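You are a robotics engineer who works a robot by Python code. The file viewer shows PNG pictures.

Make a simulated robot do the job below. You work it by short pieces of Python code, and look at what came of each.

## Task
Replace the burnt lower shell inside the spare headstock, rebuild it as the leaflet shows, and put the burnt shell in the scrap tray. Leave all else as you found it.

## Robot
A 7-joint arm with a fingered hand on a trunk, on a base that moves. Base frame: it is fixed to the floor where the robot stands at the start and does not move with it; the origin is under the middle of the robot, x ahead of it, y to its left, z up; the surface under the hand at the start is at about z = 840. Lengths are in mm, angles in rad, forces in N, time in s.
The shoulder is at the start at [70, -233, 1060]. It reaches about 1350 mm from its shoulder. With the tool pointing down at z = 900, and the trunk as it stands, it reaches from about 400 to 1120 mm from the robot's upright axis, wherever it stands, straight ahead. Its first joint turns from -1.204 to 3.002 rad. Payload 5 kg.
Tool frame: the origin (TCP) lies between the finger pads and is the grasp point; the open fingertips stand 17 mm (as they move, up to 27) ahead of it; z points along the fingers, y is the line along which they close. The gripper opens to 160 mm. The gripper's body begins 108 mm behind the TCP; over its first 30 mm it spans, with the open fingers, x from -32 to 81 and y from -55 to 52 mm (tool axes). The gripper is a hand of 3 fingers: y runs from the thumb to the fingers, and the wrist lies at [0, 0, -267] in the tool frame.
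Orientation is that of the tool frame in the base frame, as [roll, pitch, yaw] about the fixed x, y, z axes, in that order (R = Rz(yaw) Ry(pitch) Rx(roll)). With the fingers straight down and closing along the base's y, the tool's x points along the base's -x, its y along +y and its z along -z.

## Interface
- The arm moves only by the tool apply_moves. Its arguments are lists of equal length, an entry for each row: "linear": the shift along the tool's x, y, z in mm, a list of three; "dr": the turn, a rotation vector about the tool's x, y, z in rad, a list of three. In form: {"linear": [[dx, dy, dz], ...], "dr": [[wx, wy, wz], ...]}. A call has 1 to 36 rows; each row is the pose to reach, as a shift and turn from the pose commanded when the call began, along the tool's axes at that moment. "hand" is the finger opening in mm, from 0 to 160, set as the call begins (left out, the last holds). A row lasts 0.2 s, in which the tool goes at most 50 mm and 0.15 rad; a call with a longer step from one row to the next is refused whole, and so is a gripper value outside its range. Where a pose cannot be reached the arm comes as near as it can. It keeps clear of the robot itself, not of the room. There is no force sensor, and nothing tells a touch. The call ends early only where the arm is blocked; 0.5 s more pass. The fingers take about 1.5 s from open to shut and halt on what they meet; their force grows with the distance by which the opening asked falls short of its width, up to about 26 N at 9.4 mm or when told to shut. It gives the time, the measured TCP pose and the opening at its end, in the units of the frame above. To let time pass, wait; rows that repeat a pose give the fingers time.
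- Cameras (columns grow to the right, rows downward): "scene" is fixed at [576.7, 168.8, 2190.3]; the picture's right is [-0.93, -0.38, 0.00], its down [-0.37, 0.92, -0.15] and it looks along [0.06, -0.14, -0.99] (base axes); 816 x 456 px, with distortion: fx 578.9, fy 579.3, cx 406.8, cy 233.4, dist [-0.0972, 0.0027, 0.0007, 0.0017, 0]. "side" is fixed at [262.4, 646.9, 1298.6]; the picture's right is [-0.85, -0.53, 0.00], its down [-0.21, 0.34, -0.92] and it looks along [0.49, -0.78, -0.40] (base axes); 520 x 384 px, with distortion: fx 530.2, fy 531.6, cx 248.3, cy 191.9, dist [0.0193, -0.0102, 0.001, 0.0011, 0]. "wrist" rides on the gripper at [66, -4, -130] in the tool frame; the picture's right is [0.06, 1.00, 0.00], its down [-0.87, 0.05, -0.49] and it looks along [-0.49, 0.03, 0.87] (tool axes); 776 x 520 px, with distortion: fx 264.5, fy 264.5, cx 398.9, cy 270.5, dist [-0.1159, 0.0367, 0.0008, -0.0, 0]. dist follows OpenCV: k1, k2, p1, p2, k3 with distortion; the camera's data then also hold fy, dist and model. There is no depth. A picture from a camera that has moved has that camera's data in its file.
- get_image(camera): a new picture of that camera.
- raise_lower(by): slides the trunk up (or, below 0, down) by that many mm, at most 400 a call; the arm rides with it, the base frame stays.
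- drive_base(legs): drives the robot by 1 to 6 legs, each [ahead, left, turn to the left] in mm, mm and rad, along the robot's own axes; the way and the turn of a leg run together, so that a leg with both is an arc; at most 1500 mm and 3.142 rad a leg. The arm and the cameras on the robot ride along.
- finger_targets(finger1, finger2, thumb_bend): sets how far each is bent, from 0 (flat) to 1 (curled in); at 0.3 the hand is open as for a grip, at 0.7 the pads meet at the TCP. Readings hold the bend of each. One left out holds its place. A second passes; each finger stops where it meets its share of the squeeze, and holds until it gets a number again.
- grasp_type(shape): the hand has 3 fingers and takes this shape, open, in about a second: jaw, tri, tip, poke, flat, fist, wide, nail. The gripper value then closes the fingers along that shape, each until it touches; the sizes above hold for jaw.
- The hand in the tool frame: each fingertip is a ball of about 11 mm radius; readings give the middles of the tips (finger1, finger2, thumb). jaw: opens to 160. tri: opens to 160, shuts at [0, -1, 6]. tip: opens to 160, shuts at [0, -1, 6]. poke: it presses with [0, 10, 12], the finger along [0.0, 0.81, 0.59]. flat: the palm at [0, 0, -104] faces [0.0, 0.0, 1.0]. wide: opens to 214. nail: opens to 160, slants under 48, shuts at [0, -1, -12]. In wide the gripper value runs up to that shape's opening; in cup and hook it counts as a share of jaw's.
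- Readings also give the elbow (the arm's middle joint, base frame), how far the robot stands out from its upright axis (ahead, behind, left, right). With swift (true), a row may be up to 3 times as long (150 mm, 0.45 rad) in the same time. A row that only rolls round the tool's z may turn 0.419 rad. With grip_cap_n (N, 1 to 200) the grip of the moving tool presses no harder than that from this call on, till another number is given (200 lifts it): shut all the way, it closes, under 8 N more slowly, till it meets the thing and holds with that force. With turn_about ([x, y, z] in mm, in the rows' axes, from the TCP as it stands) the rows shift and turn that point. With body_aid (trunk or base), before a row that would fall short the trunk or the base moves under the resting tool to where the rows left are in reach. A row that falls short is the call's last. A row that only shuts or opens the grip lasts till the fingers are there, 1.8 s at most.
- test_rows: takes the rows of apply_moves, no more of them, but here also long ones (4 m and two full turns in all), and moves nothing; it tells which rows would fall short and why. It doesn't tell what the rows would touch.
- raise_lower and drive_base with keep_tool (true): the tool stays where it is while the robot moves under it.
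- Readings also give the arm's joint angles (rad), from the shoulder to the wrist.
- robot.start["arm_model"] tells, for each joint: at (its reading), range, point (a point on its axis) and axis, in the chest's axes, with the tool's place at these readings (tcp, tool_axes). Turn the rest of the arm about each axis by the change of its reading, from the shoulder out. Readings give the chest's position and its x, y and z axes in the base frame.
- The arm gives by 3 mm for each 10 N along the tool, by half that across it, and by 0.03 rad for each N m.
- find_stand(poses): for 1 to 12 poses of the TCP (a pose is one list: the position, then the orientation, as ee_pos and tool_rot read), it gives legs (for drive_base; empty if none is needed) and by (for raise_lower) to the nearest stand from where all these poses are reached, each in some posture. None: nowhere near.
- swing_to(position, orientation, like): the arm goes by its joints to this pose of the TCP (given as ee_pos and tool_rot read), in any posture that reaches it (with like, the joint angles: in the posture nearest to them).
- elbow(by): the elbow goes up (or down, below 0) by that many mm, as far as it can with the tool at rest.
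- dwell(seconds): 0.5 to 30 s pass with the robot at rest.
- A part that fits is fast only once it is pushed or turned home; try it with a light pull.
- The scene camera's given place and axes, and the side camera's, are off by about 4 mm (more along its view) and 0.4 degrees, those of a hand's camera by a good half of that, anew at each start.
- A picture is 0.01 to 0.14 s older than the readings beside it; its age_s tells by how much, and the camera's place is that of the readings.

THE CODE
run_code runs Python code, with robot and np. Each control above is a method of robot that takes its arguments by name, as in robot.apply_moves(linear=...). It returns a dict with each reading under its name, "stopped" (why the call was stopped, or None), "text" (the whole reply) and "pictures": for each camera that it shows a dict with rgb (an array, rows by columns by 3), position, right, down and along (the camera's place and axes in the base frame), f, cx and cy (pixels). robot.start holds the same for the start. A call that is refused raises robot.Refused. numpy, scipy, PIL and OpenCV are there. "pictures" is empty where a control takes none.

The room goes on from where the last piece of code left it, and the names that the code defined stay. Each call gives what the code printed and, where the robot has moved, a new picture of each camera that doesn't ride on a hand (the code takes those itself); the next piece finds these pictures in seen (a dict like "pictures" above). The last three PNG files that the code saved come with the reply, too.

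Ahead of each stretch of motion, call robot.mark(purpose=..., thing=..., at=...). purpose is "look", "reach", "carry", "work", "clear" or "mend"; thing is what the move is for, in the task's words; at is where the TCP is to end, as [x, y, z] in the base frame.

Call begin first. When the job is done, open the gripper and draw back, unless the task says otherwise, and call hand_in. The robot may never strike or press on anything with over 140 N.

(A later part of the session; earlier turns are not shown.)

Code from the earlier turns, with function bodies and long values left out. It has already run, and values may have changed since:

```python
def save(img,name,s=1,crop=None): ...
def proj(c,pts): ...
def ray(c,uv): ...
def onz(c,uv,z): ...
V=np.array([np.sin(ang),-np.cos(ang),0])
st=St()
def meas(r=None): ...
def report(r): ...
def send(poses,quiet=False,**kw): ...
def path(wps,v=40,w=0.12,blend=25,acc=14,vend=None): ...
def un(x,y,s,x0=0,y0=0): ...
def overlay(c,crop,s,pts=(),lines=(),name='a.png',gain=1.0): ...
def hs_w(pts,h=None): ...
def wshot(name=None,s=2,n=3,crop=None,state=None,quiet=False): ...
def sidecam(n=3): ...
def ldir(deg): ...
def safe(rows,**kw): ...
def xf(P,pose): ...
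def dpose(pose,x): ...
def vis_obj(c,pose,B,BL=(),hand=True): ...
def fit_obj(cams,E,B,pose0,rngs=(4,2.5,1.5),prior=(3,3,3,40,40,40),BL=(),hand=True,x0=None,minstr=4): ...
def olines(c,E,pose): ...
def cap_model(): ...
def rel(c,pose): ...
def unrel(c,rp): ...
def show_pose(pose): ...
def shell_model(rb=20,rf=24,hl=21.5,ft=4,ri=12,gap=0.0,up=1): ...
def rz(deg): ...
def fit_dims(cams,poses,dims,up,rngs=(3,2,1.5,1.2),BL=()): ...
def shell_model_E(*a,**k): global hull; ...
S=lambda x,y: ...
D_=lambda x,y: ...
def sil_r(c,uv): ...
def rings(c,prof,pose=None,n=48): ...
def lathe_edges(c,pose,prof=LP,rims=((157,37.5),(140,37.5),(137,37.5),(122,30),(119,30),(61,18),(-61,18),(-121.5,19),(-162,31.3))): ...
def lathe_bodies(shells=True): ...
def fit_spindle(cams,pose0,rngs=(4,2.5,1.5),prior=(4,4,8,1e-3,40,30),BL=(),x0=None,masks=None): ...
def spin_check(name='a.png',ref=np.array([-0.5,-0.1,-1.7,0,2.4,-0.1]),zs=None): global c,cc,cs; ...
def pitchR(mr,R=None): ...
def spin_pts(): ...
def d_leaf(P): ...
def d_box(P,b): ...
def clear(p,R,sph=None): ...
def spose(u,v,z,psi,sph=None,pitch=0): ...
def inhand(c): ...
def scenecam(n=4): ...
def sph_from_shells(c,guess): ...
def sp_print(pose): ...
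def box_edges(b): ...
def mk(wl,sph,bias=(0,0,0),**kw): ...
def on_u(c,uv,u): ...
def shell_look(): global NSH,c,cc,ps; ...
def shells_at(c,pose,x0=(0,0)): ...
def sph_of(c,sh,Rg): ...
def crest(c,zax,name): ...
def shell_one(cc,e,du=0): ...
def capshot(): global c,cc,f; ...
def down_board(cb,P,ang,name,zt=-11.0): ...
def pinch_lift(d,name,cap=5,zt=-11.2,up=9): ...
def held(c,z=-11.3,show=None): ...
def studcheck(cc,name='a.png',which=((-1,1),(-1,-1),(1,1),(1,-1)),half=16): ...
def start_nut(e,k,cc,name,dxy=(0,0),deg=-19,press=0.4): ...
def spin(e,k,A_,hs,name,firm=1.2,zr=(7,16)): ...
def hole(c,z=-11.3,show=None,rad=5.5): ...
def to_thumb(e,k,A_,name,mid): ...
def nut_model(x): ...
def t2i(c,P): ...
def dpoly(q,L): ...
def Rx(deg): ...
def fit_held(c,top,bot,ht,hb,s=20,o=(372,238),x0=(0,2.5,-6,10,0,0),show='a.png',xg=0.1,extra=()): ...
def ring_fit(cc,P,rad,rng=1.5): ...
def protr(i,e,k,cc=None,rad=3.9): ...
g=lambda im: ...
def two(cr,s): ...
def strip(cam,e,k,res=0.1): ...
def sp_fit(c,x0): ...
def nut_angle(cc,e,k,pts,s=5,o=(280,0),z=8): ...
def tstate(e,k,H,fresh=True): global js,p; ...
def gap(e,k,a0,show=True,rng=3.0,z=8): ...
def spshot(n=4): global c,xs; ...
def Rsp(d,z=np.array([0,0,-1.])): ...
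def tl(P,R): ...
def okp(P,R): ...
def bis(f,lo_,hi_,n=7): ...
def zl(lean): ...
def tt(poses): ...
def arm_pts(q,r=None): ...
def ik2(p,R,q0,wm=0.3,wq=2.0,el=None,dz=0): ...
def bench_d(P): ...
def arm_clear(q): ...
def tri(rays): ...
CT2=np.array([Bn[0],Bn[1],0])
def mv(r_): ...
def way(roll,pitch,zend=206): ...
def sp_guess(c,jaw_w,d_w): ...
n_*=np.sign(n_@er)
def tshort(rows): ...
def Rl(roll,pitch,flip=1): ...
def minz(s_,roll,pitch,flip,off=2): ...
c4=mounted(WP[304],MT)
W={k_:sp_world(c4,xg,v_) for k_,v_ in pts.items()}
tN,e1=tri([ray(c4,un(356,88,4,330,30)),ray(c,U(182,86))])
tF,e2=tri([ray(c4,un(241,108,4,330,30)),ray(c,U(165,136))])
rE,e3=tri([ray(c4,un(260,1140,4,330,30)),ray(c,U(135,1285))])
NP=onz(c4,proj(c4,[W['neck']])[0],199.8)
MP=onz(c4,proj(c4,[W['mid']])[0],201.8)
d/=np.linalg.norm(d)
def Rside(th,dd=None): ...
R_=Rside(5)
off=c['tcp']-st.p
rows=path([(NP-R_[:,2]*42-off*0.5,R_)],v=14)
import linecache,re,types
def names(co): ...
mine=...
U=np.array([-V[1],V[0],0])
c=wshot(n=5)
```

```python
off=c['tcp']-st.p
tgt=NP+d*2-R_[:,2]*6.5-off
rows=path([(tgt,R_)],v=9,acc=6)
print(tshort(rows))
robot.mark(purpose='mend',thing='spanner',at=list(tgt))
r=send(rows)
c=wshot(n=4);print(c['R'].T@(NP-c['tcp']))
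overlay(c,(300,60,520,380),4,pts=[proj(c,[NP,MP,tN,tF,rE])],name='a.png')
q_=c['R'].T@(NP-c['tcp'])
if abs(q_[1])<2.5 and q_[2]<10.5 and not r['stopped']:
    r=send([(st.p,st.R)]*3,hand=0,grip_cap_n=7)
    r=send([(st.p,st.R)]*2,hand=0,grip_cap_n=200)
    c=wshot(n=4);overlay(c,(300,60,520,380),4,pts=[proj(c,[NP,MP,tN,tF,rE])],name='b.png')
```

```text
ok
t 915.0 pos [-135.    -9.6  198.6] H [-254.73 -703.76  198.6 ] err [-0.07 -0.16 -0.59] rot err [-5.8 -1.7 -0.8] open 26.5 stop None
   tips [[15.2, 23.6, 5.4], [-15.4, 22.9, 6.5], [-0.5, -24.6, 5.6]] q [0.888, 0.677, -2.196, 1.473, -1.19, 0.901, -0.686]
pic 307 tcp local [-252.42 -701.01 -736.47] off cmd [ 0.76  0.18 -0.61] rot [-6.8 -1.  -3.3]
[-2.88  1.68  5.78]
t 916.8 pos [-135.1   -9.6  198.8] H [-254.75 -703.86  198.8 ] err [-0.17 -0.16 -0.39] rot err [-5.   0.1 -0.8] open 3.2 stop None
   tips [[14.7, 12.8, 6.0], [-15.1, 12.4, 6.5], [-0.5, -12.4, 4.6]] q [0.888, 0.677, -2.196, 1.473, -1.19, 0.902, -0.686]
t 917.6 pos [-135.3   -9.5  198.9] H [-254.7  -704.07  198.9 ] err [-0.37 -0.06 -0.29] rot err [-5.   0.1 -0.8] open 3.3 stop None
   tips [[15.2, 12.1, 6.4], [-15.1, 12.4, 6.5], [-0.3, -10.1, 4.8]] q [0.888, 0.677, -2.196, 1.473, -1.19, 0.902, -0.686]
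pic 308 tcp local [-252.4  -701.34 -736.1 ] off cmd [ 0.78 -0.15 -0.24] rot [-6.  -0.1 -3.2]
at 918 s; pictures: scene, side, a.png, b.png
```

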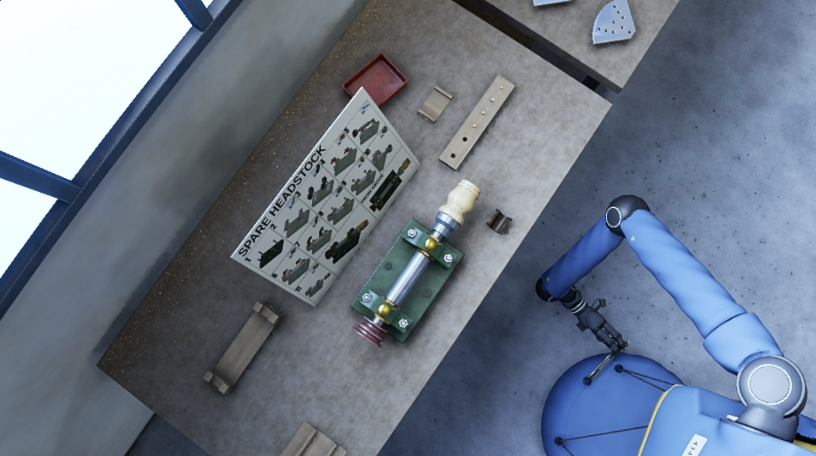

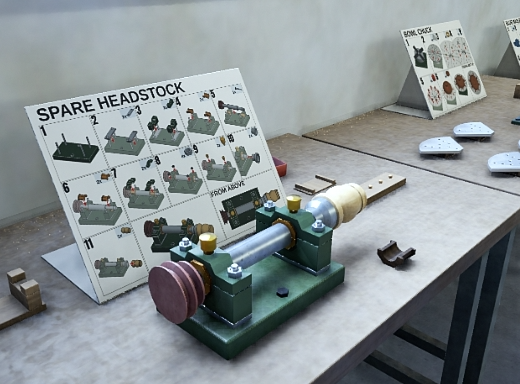

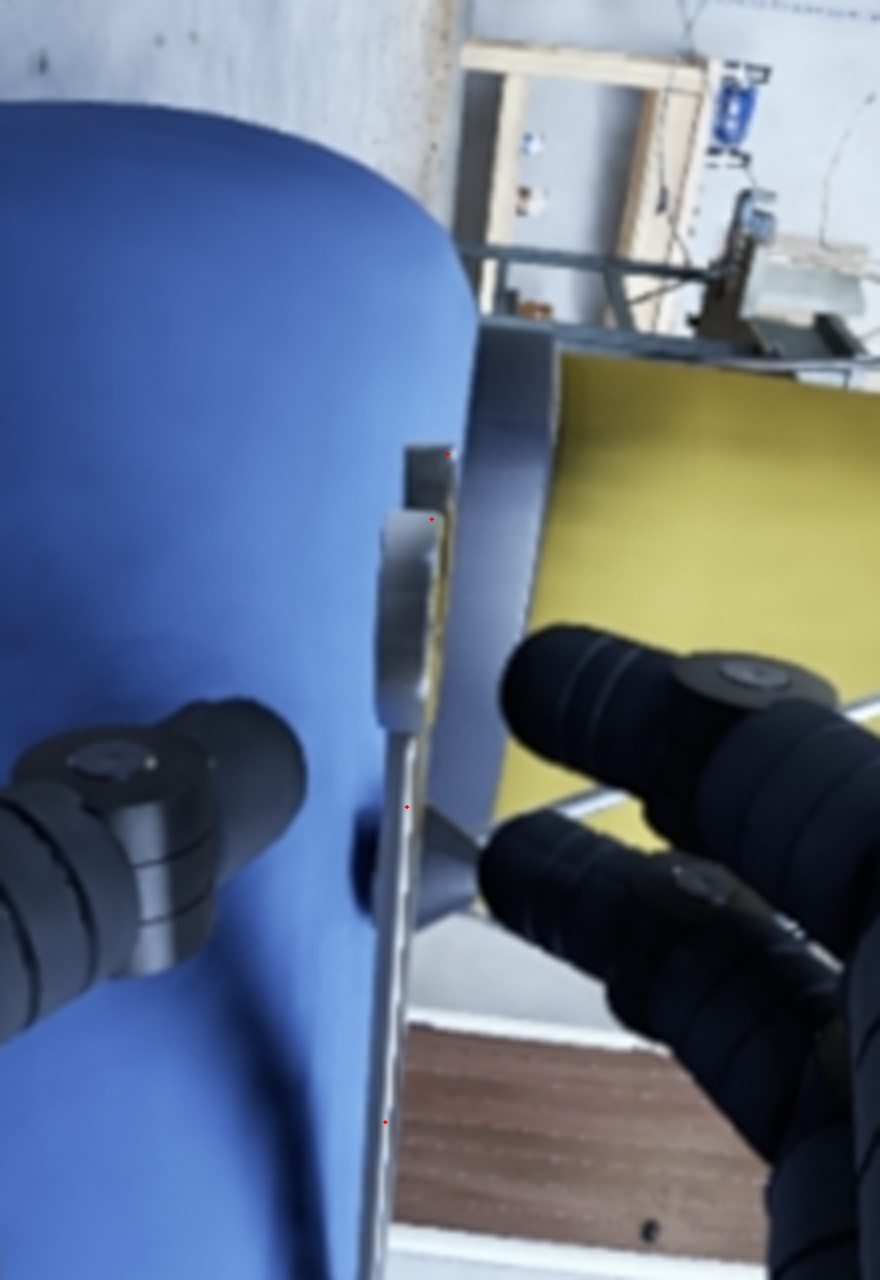

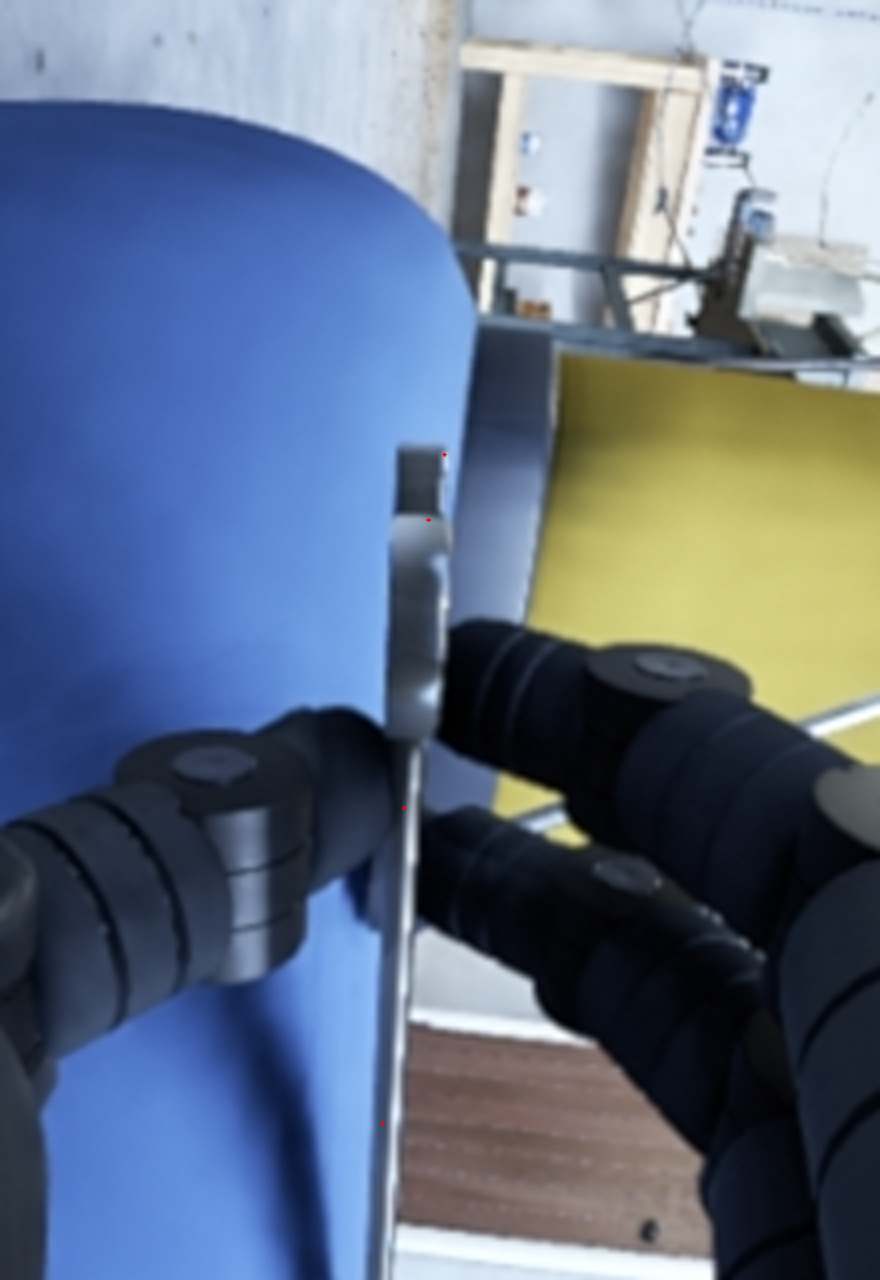

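```python
c8=c
rows=path([(st.p+[0,0,20]+n_*3,st.R)],v=6,acc=4)
robot.mark(purpose='mend',thing='spanner',at=list(rows[-1][0]))
r=safe(rows)
c=wshot(n=4)
save(np.concatenate([c8['rgb'][120:460,330:480],c['rgb'][120:460,330:480]],1),'a.png',4)
sc2=scenecam(4);save(sc2['rgb'],'t.png',8,(560,300,660,400))
```

```text
t 919.0 pos [-131.5   -9.7  220.2] H [-254.06 -700.32  220.2 ] err [0.7  0.98 1.01] rot err [-1.   1.6 -0.7] open 2.8 stop None
   tips [[15.2, 12.1, 6.4], [-14.5, 11.4, 6.1], [-0.3, -10.1, 4.8]] q [0.908, 0.705, -2.182, 1.522, -1.201, 0.894, -0.668]
pic 309 tcp local [-251.98 -696.49 -715.06] off cmd [1.83 1.77 0.8 ] rot [-2.6  1.5 -2.6]
at 919 s; pictures: scene, side, a.png, t.png
```

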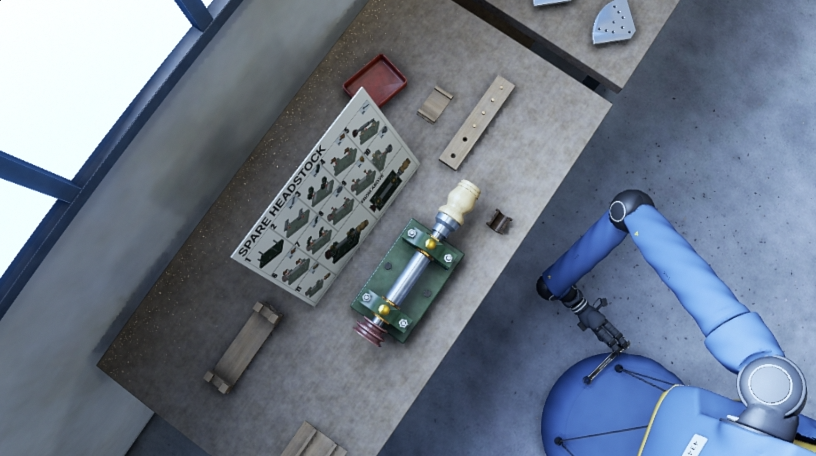

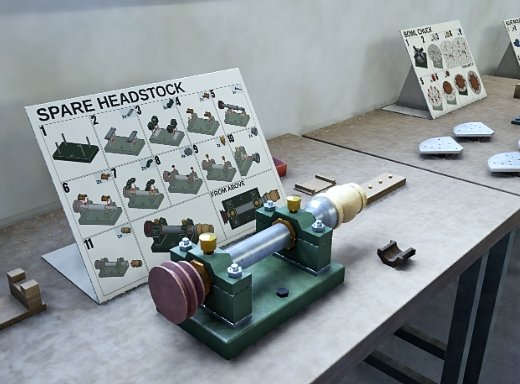

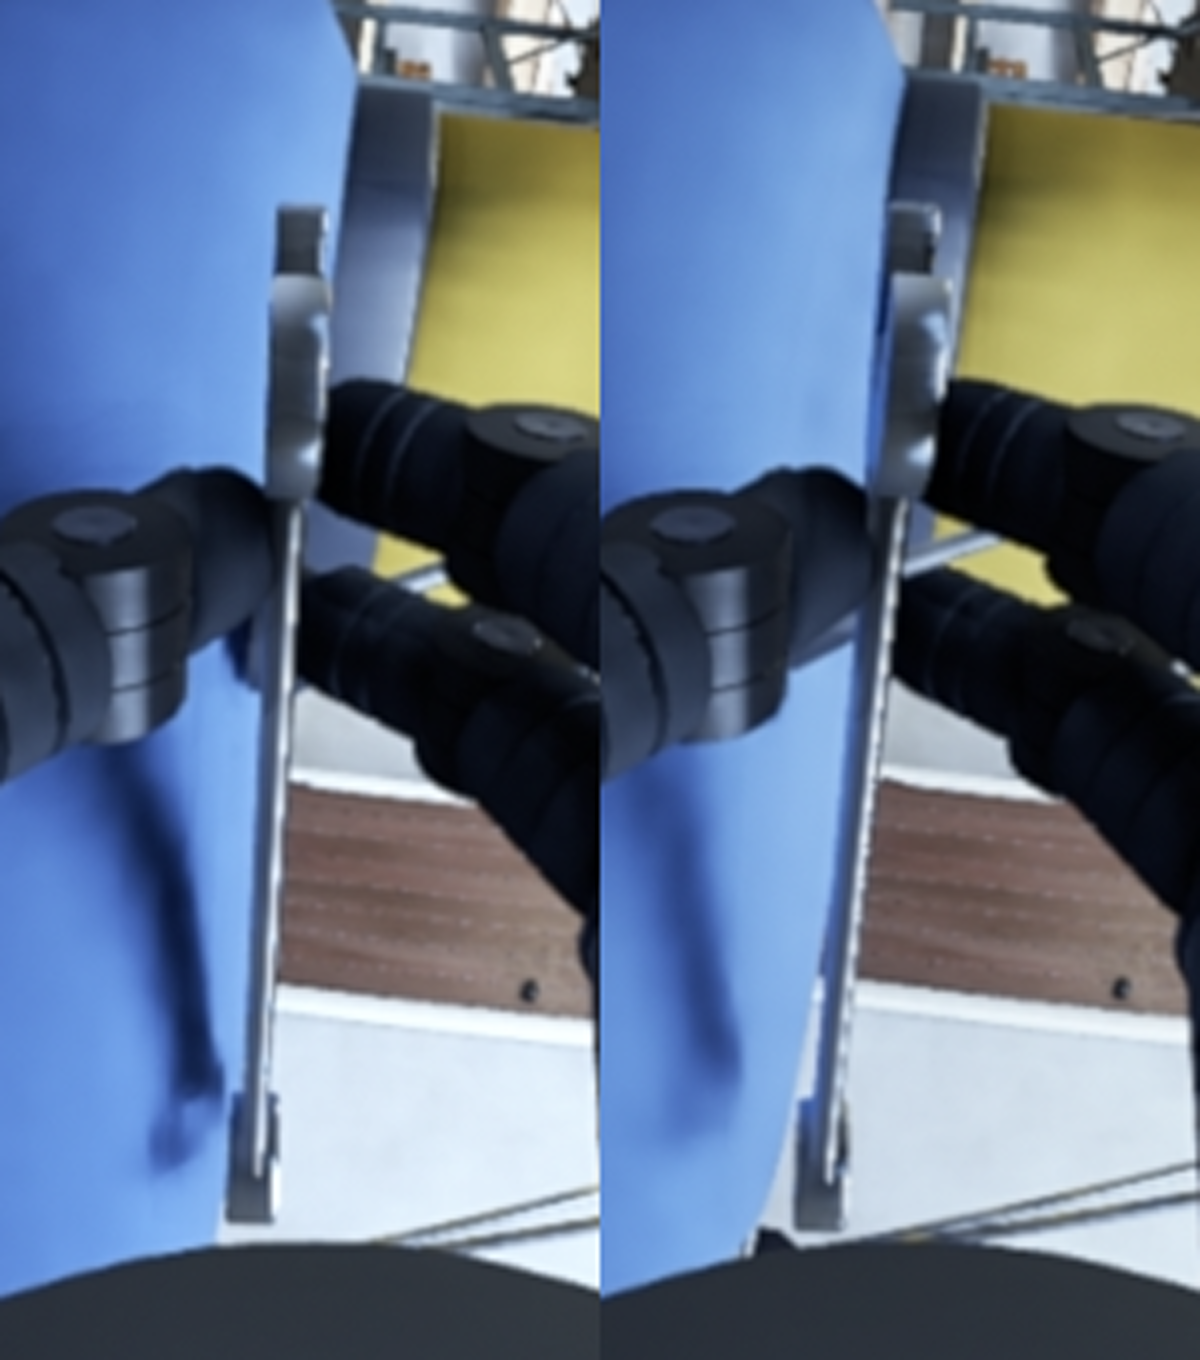

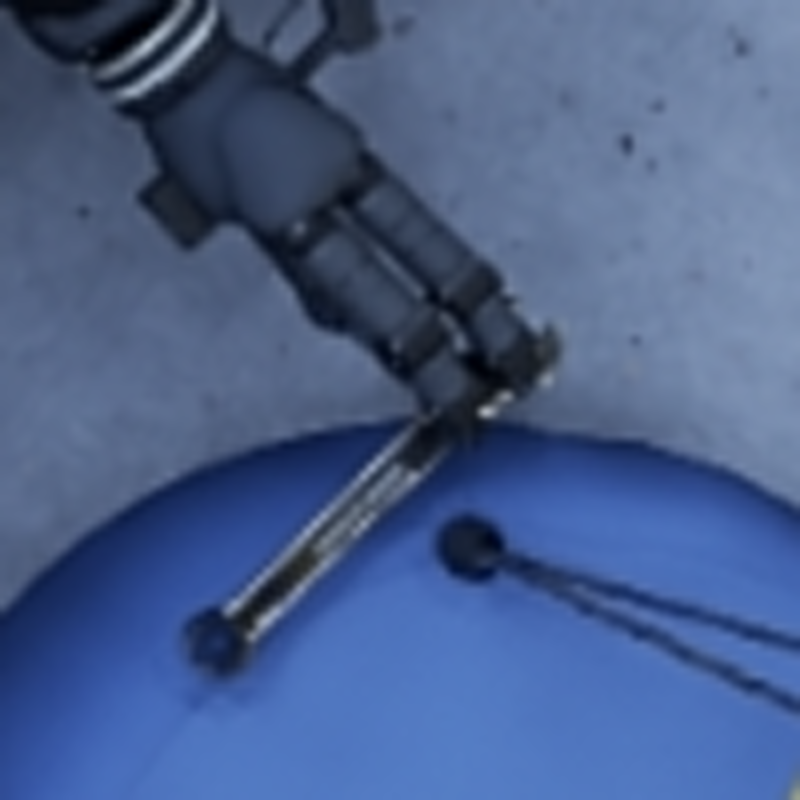

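```python
rows=path([(st.p+n_*55+[0,0,35],st.R)],v=20,acc=8)
robot.mark(purpose='mend',thing='spanner',at=list(rows[-1][0]+[0,0,400]))
r=safe(rows)
r=robot.raise_lower(by=400);st.last=r;st.p=st.p+[0,0,400];report(r);print(r['elbow'],r['trunk travel left (down, up)'])
c=wshot(n=4)
save(np.concatenate([c8['rgb'][120:460,330:480],c['rgb'][120:460,330:480]],1),'a.png',3)
def Rlay(hd,th,pit=0):
    dd=ldir(hd)*np.cos(np.radians(pit))+np.array([0,0,np.sin(np.radians(pit))]);return Rside(th,dd)
DX=np.array([180,0,0.])
for hd,ctr in((135,(-420,-45)),(150,(-440,-50)),(165,(-440,-50)),(180,(-384,186))):
    neck=hs_w([ctr[0],ctr[1],-72])+ldir(hd)*67-DX
    Rm=Rlay(150,25)
    wps=[(np.array([20,-150,800.]),Rlay(165,15)),(np.array([100,-260,960.]),Rm),(neck+[0,0,80],Rlay(hd,48)),(neck,Rlay(hd,48))]
    rows=path(wps,v=40,blend=60)
    qq=np.array(st.last['joint angles']);em=0
    for P,R2 in rows: qq,e_=ik2(P,R2,qq);em=max(em,e_)
    print(hd,len(rows),tshort(rows),round(em,1),np.round(qq,2))
```

```text
t 920.7 pos [-82.3 -32.4 255.5] H [-265.47 -647.35  255.5 ] err [-0.18  1.04  1.31] rot err [-1.9  2.  -2.7] open 2.2 stop None
   tips [[15.2, 12.1, 6.4], [-14.5, 11.4, 6.1], [0.2, -10.9, 3.6]] q [1.0, 0.721, -2.204, 1.522, -1.286, 0.955, -0.726]
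t 925.8 pos [-81.3 -32.9 655.6] H [-265.74 -646.27  655.6 ] err [0.82 0.54 1.41] rot err [ 2.2 -0.9 -0.7] open 2.7 stop None
   tips [[15.2, 12.1, 6.4], [-14.5, 11.4, 6.1], [0.2, -10.9, 3.6]] q [1.007, 0.723, -2.215, 1.534, -1.267, 0.953, -0.714]
[129.5, -336.3, 1105.7] [-748.0, 192.0]
pic 310 tcp local [-264.4  -642.77 -279.31] off cmd [0.88 1.7  1.54] rot [ 1.2 -1.6 -1.6]
135 19 row 11: joint 3, 5 at its end (1 is at the shoulder); 30.0 mm 15.8 [ 1.86  1.19 -2.48  1.48 -1.22  0.85 -0.43]
150 20 row 11: joint 3, 5 at its end (1 is at the shoulder); 21.0 mm 25.3 [ 1.83  1.05 -2.55  1.36 -1.36  0.87 -0.79]
165 20 row 11: joint 3, 5 at its end (1 is at the shoulder); 31.0 mm 38.8 [ 1.79  0.93 -2.57  1.29 -1.46  0.82 -1.06]
180 26 row 11: joint 3, 5 at its end (1 is at the shoulder); 29.0 mm 87.2 [ 1.62  0.56 -2.57  0.75 -1.47  0.89 -1.39]
at 926 s; pictures: scene, side, a.png
```

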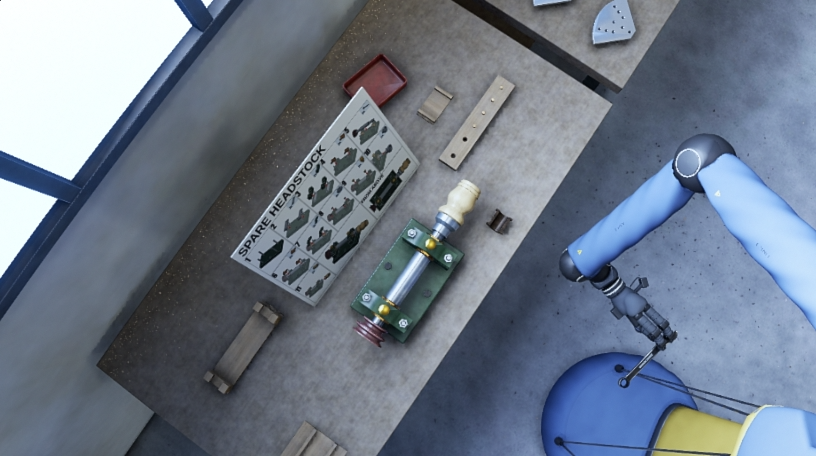

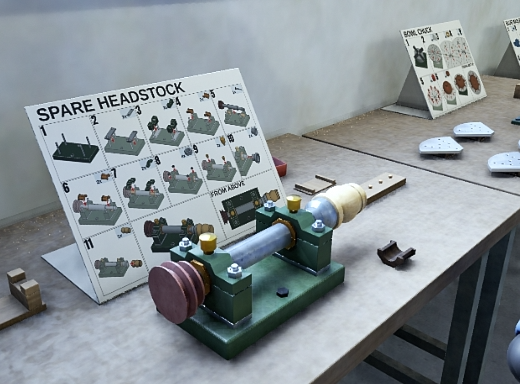

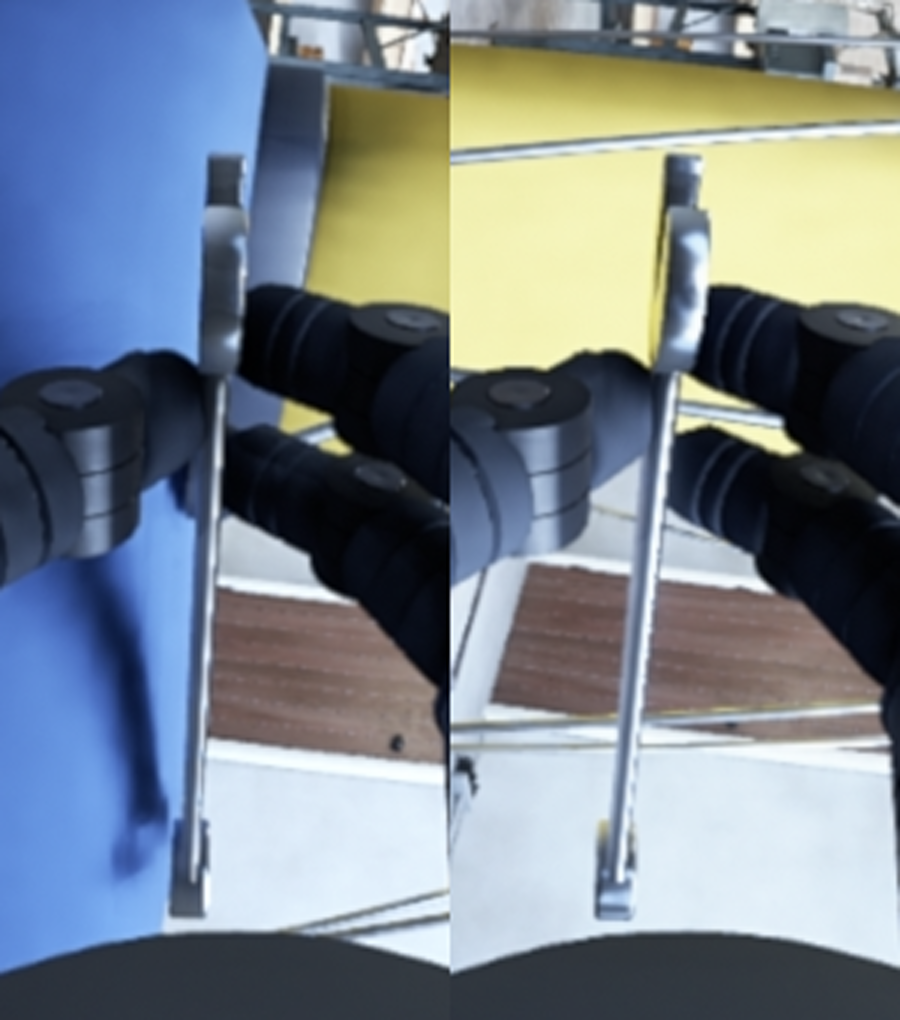

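```python
for hd,ctr in((125,(-400,-35)),(135,(-410,-40)),(145,(-420,-45))):
  for mid_ in((140,30,130,42),(130,25,120,35),(145,40,135,48)):
    neck=hs_w([ctr[0],ctr[1],-72])+ldir(hd)*67-DX
    wps=[(np.array([20,-140,790.]),Rlay(mid_[0],mid_[1])),(np.array([120,-250,950.]),Rlay(mid_[2],mid_[3])),(neck+[0,0,80],Rlay(hd,48)),(neck,Rlay(hd,48))]
    rows=path(wps,v=40,blend=60)
    qq=np.array(st.last['joint angles']);em=0;cl=[]
    for P,R2 in rows[:-5]: qq,e_=ik2(P,R2,qq);em=max(em,e_);cl.append(arm_clear(qq))
    print(hd,mid_,len(rows),tshort(rows),round(em,1),np.round(qq,2),np.min(cl,0),np.round(neck))
```

```text
125 (140, 30, 130, 42) 19 ok 0.0 [ 1.5   1.45 -1.77  1.75 -1.46  0.72 -0.2 ] [266. 117. 117.] [ 242. -322.  863.]
125 (130, 25, 120, 35) 20 ok 0.0 [ 1.39  1.48 -1.68  1.73 -1.41  0.77 -0.16] [264. 129. 129.] [ 242. -322.  863.]
125 (145, 40, 135, 48) 20 ok 0.0 [ 1.55  1.44 -1.8   1.77 -1.47  0.67 -0.21] [265. 123. 123.] [ 242. -322.  863.]
135 (140, 30, 130, 42) 19 ok 0.0 [ 1.79  1.4  -2.11  1.71 -1.47  0.75 -0.32] [266. 117. 117.] [ 241. -341.  863.]
135 (130, 25, 120, 35) 20 ok 0.0 [ 1.63  1.43 -1.94  1.68 -1.47  0.79 -0.29] [264. 129. 129.] [ 241. -341.  863.]
135 (145, 40, 135, 48) 20 ok 0.0 [ 1.84  1.38 -2.15  1.73 -1.47  0.7  -0.32] [265. 123. 123.] [ 241. -341.  863.]
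145 (140, 30, 130, 42) 20 ok 0.0 [ 1.95  1.3  -2.36  1.65 -1.47  0.79 -0.46] [265. 117. 117.] [ 241. -359.  863.]
145 (130, 25, 120, 35) 21 ok 0.1 [ 1.91  1.32 -2.32  1.62 -1.47  0.84 -0.45] [264. 129. 119.] [ 241. -359.  863.]
145 (145, 40, 135, 48) 20 ok 0.0 [ 1.97  1.31 -2.34  1.69 -1.47  0.74 -0.44] [266. 124. 124.] [ 241. -359.  863.]
at 926 s; pictures: scene, side
```

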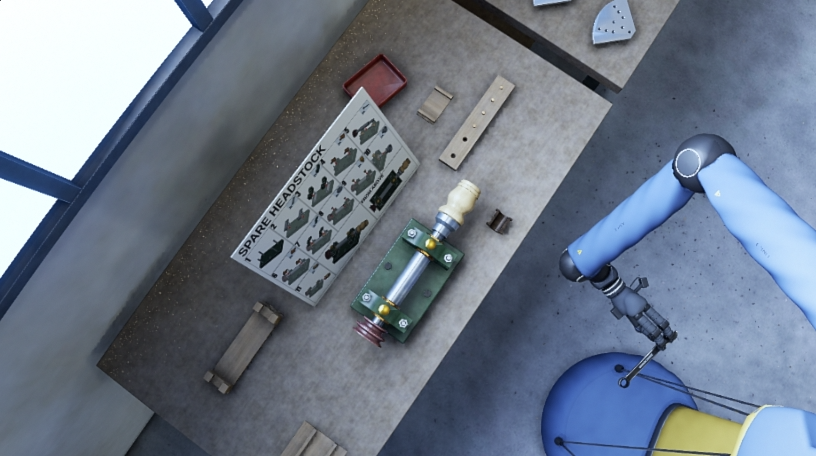

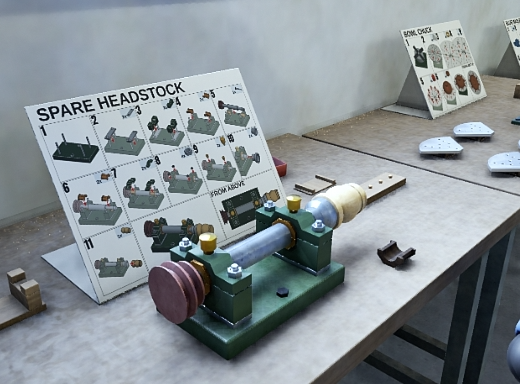

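```python
HD=135;NECK=hs_w([-410,-38,-72])+ldir(HD)*67
wps=[(np.array([20,-140,790.]),Rlay(135,25)),(np.array([110,-250,935.]),Rlay(127,36)),(NECK-DX+[0,0,75],Rlay(HD,44))]
rows=path(wps,v=36,w=0.09,blend=70,acc=8)
robot.mark(purpose='mend',thing='spanner',at=list(NECK+[0,0,75]))
r=safe(rows)
c=wshot(n=3);c9=c
print(r['elbow'])
if not r['stopped'] and r['opening']>1:
    r=robot.drive_base(legs=[[180,0,0]]);st.last=r;print(r['text']);st.p,st.R=meas()
c=wshot(n=4)
save(np.concatenate([c8['rgb'][120:460,330:480],c9['rgb'][120:460,330:480],c['rgb'][120:460,330:480]],1),'a.png',3)
save(c['rgb'],'w.png',2)
```

```text
t 931.9 pos [ 240.7 -339.   940.1] H [-494.14 -265.19  940.1 ] err [-1.98  2.1   2.05] rot err [-5.3 -3.4 -0.4] open 2.0 stop None
   tips [[15.2, 12.1, 6.4], [-15.5, 10.0, 6.5], [0.2, -10.9, 3.6]] q [1.913, 1.218, -2.374, 1.492, -1.456, 0.887, -0.503]
pic 311 tcp local [-494.54 -262.11    5.51] off cmd [ 1.49 -0.93  2.51] rot [-3.7 -3.6 -1.3]
[-12.6, -503.5, 1407.1]
t: 934.0
ee_pos: [426.4, -339.6, 938.0]
tool_rot: [2.341, -0.002, -2.569]
opening: 2.0
shape: jaw
bend: [0.7, 0.7, 0.7]
fingertips: [[15.2, 12.1, 6.4], [-15.5, 10.0, 6.5], [0.2, -10.9, 3.6]]
joint angles: [1.911, 1.216, -2.375, 1.489, -1.456, 0.888, -0.504]
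elbow: [174.5, -503.8, 1405.7]
trunk travel left (down, up): [-748.0, 192.0]
robot x, y, heading: [-111.2, 248.3, 0.003]
stands out: [741.0, 280.0, 280.0, 844.0]
chest position: [-107.1, 240.8, 1356.8]
chest axes: [[1.0, -0.0034, -0.0042], [0.0034, 1.0, 0.0064], [0.0042, -0.0064, 1.0]]
pic 312 tcp local [-454.2   -81.61    4.1 ] off cmd [0.92 0.46 1.14] rot [-1.5  0.4  0.7]
at 934 s; pictures: scene, side, a.png, w.png
```

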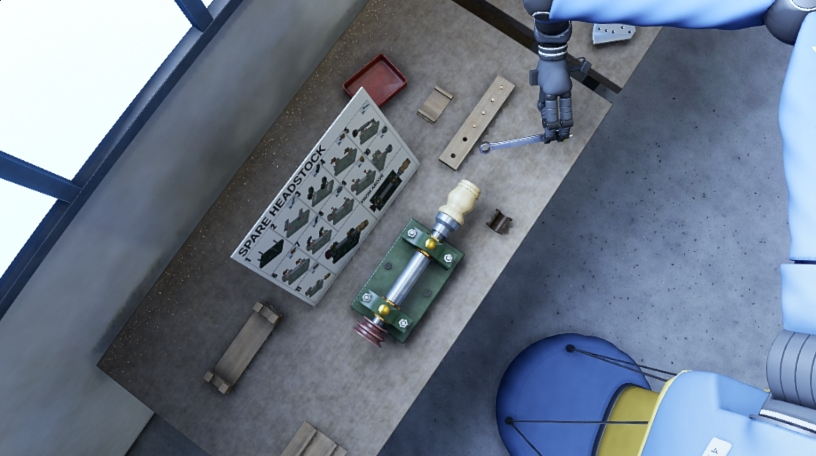

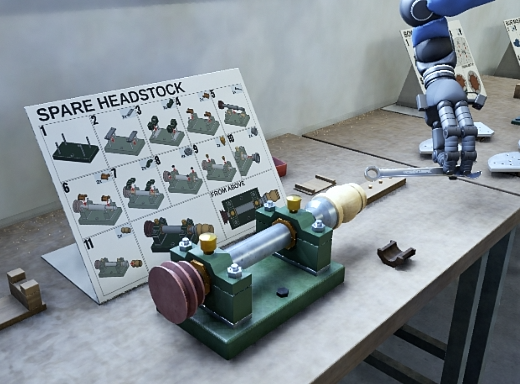

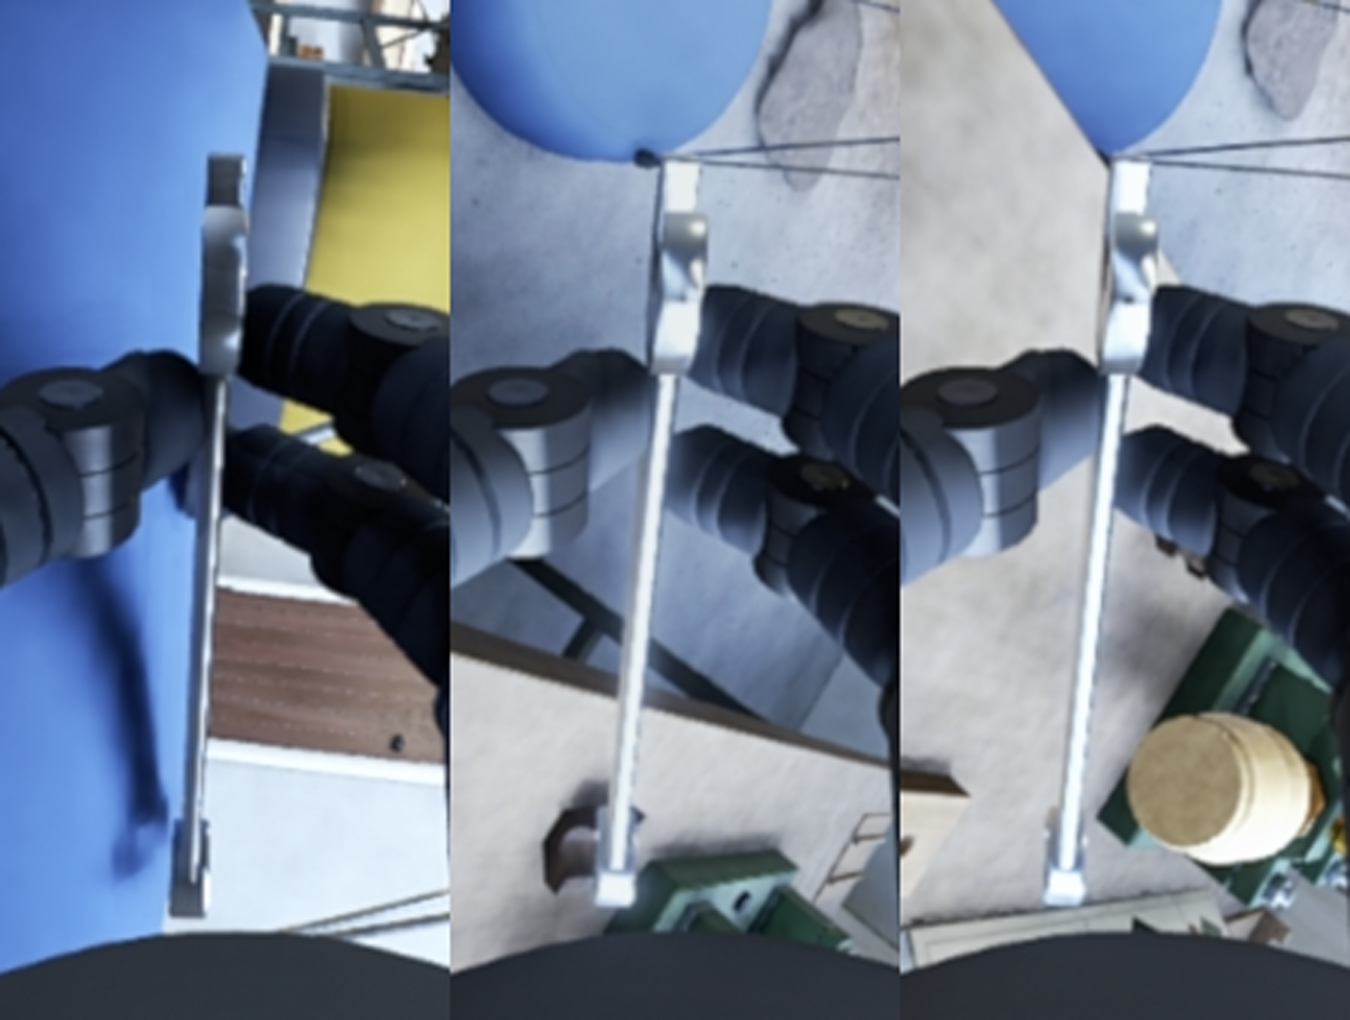

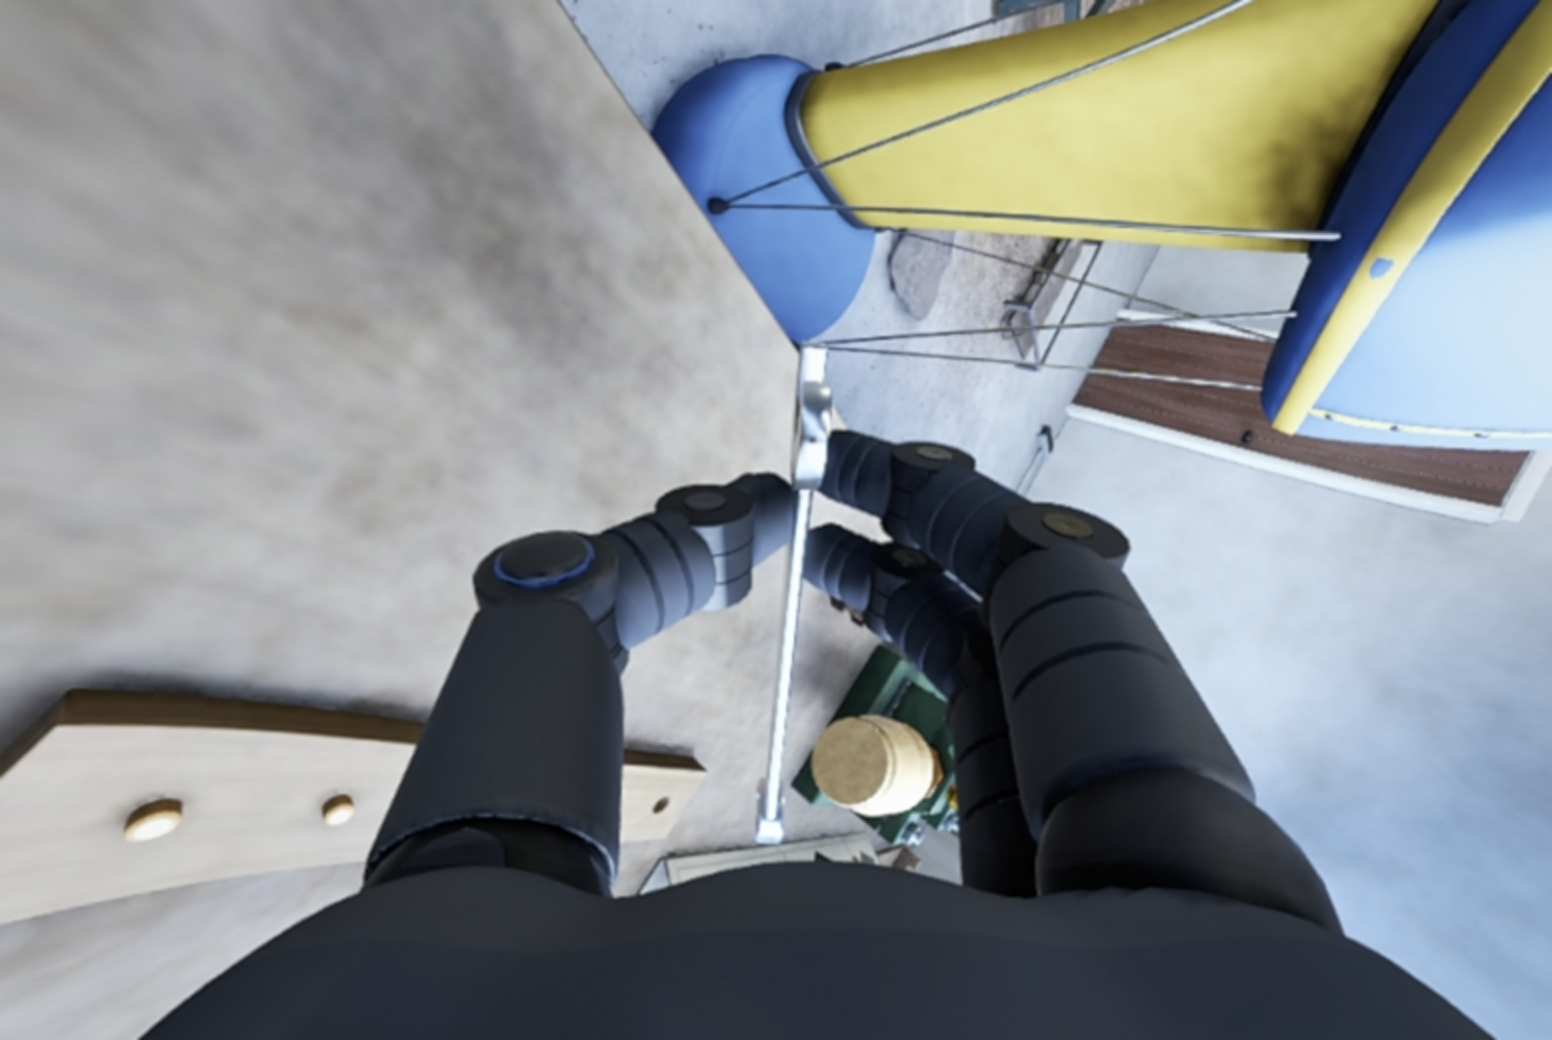

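```python
for nm,px,xx in(('mid',un(541,558,2),13),('distal',un(703,500,2),11)):
    o_,d_=ray(c,px);o_=c['R'].T@(o_-c['tcp']);d_=c['R'].T@d_;q_=o_+d_*(xx-o_[0])/d_[0];print(nm,q_,[round(q_[1]*np.cos(np.radians(t))-q_[2]*np.sin(np.radians(t))-15,1) for t in(44,50,54)])
TH=51
tg=NECK.copy();tg[2]=840+25
rows=path([(tg+[0,0,22],Rlay(HD,TH,-1)),(tg,Rlay(HD,TH,-1),7)],v=20,blend=10,acc=7)
robot.mark(purpose='mend',thing='spanner',at=list(tg))
r=safe(rows)
c=wshot('w.png',n=4)
sd=sidecam();save(sd['rgb'],'s.png',8,(360,130,520,250))
```

```text
mid [ 13.   -51.66 -44.79] [np.float64(-21.0), np.float64(-13.9), np.float64(-9.1)]
distal [ 11.   -24.69 -10.99] [np.float64(-25.1), np.float64(-22.5), np.float64(-20.6)]
t 936.0 pos [ 421.6 -338.7  866.6] H [-454.34  -88.73  866.6 ] err [-1.08  2.4   1.6 ] rot err [1.9 0.6 3.6] open 2.0 stop None
   tips [[15.2, 12.1, 6.4], [-15.5, 10.0, 6.5], [0.2, -10.9, 3.6]] q [1.813, 1.255, -2.327, 1.546, -1.274, 0.731, -0.391]
pic 313 tcp local [-454.35  -87.19  -67.31] off cmd [ 3.03 -1.81  2.73] rot [1.  2.4 2.7]
at 936 s; pictures: scene, side, w.png, s.png
```

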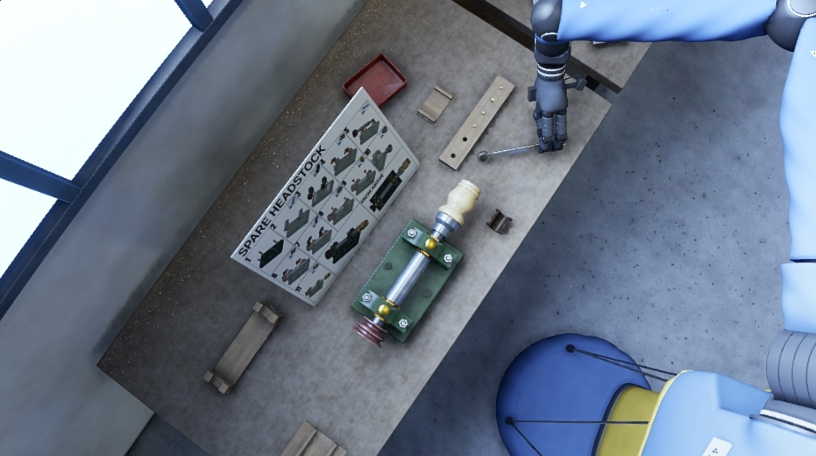

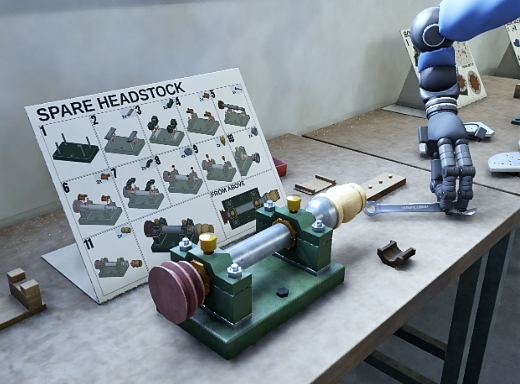

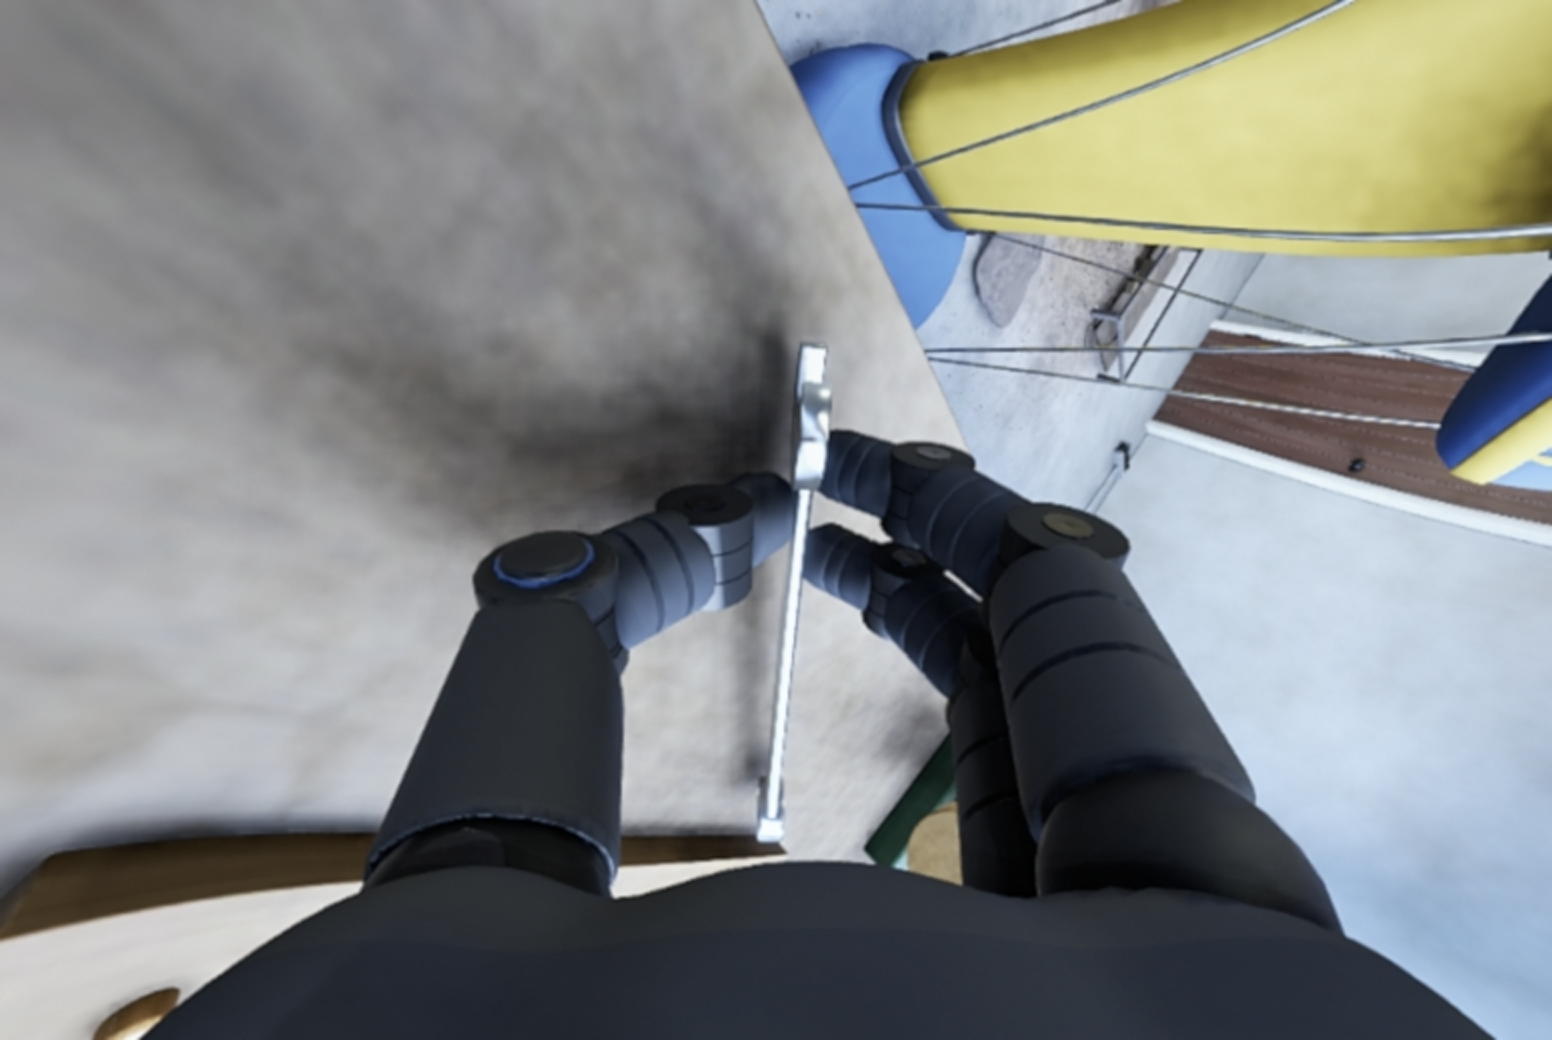

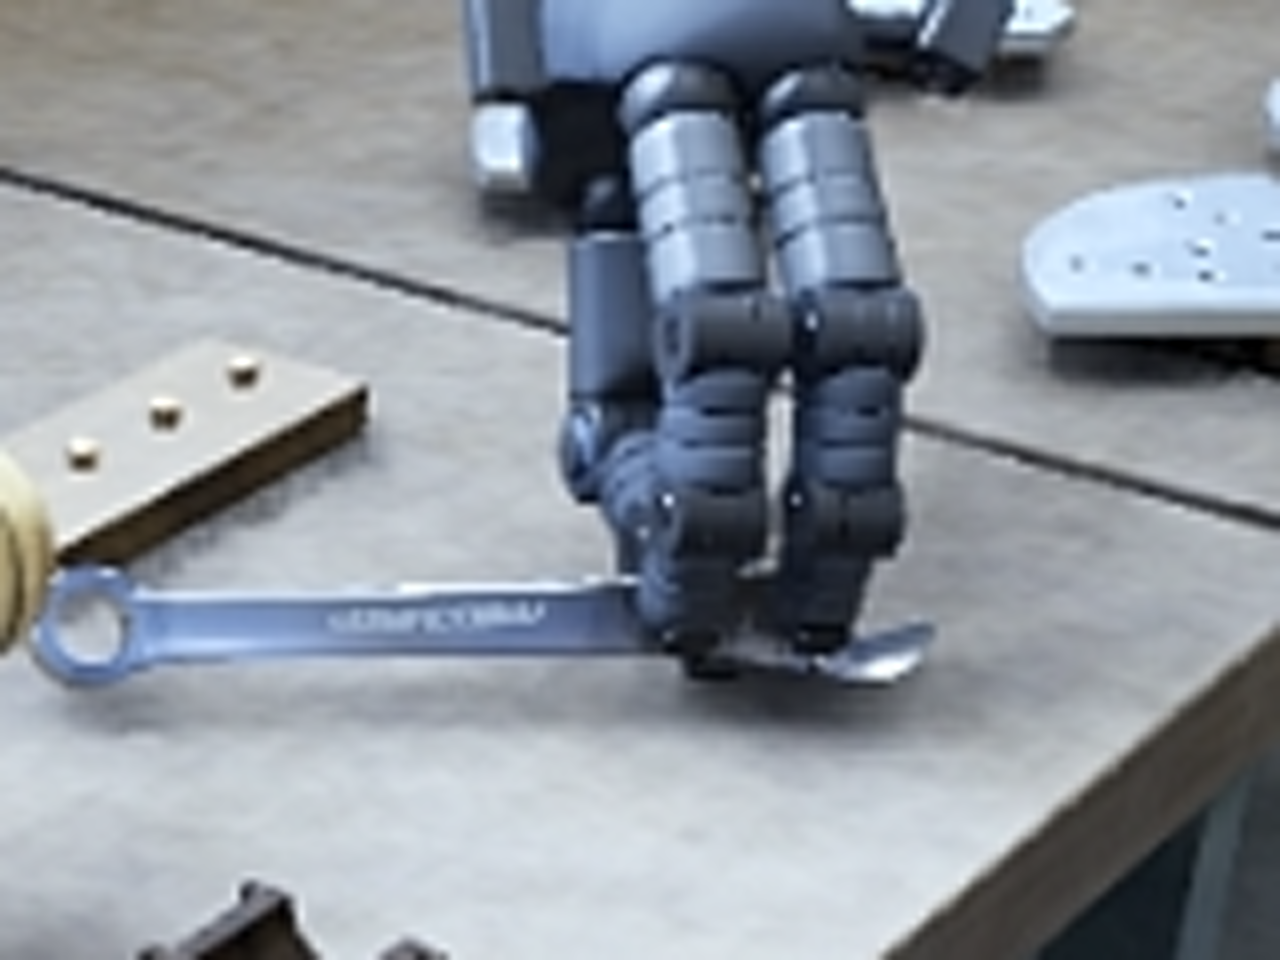

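```python
nn=ldir(HD+90)
robot.mark(purpose='mend',thing='spanner',at=list(st.p+nn*50+[0,0,8]))
p0=st.p.copy()
r=send([(p0+[0,0,-2.5],st.R),(p0+[0,0,-3],st.R)],quiet=True)
r=send([(p0+[0,0,-1.5],st.R),(p0+[0,0,-0.5]+nn*2,st.R)]+[(p0+nn*k_+[0,0,z_],st.R) for k_,z_ in((6,0),(12,0),(19,0.5),(27,1.5),(36,4),(45,9),(50,16))],hand=13)
c=wshot('w.png',n=4)
sd=sidecam();save(sd['rgb'],'s.png',8,(360,130,520,250))
```

```text
t 938.8 pos [ 448.7 -381.7  884.1] H [-490.38  -52.89  884.1 ] err [-0.92  1.52  3.1 ] rot err [ 3.  -1.1  2.6] open 12.4 stop None
   tips [[14.7, 16.7, 5.6], [-14.9, 16.5, 6.3], [0.4, -17.9, 5.0]] q [1.822, 1.203, -2.347, 1.398, -1.354, 0.799, -0.525]
pic 314 tcp local [-491.99  -50.4   -50.31] off cmd [ 0.74 -0.38  3.74] rot [ 2.5 -1.3  1.9]
at 939 s; pictures: scene, side, w.png, s.png
```

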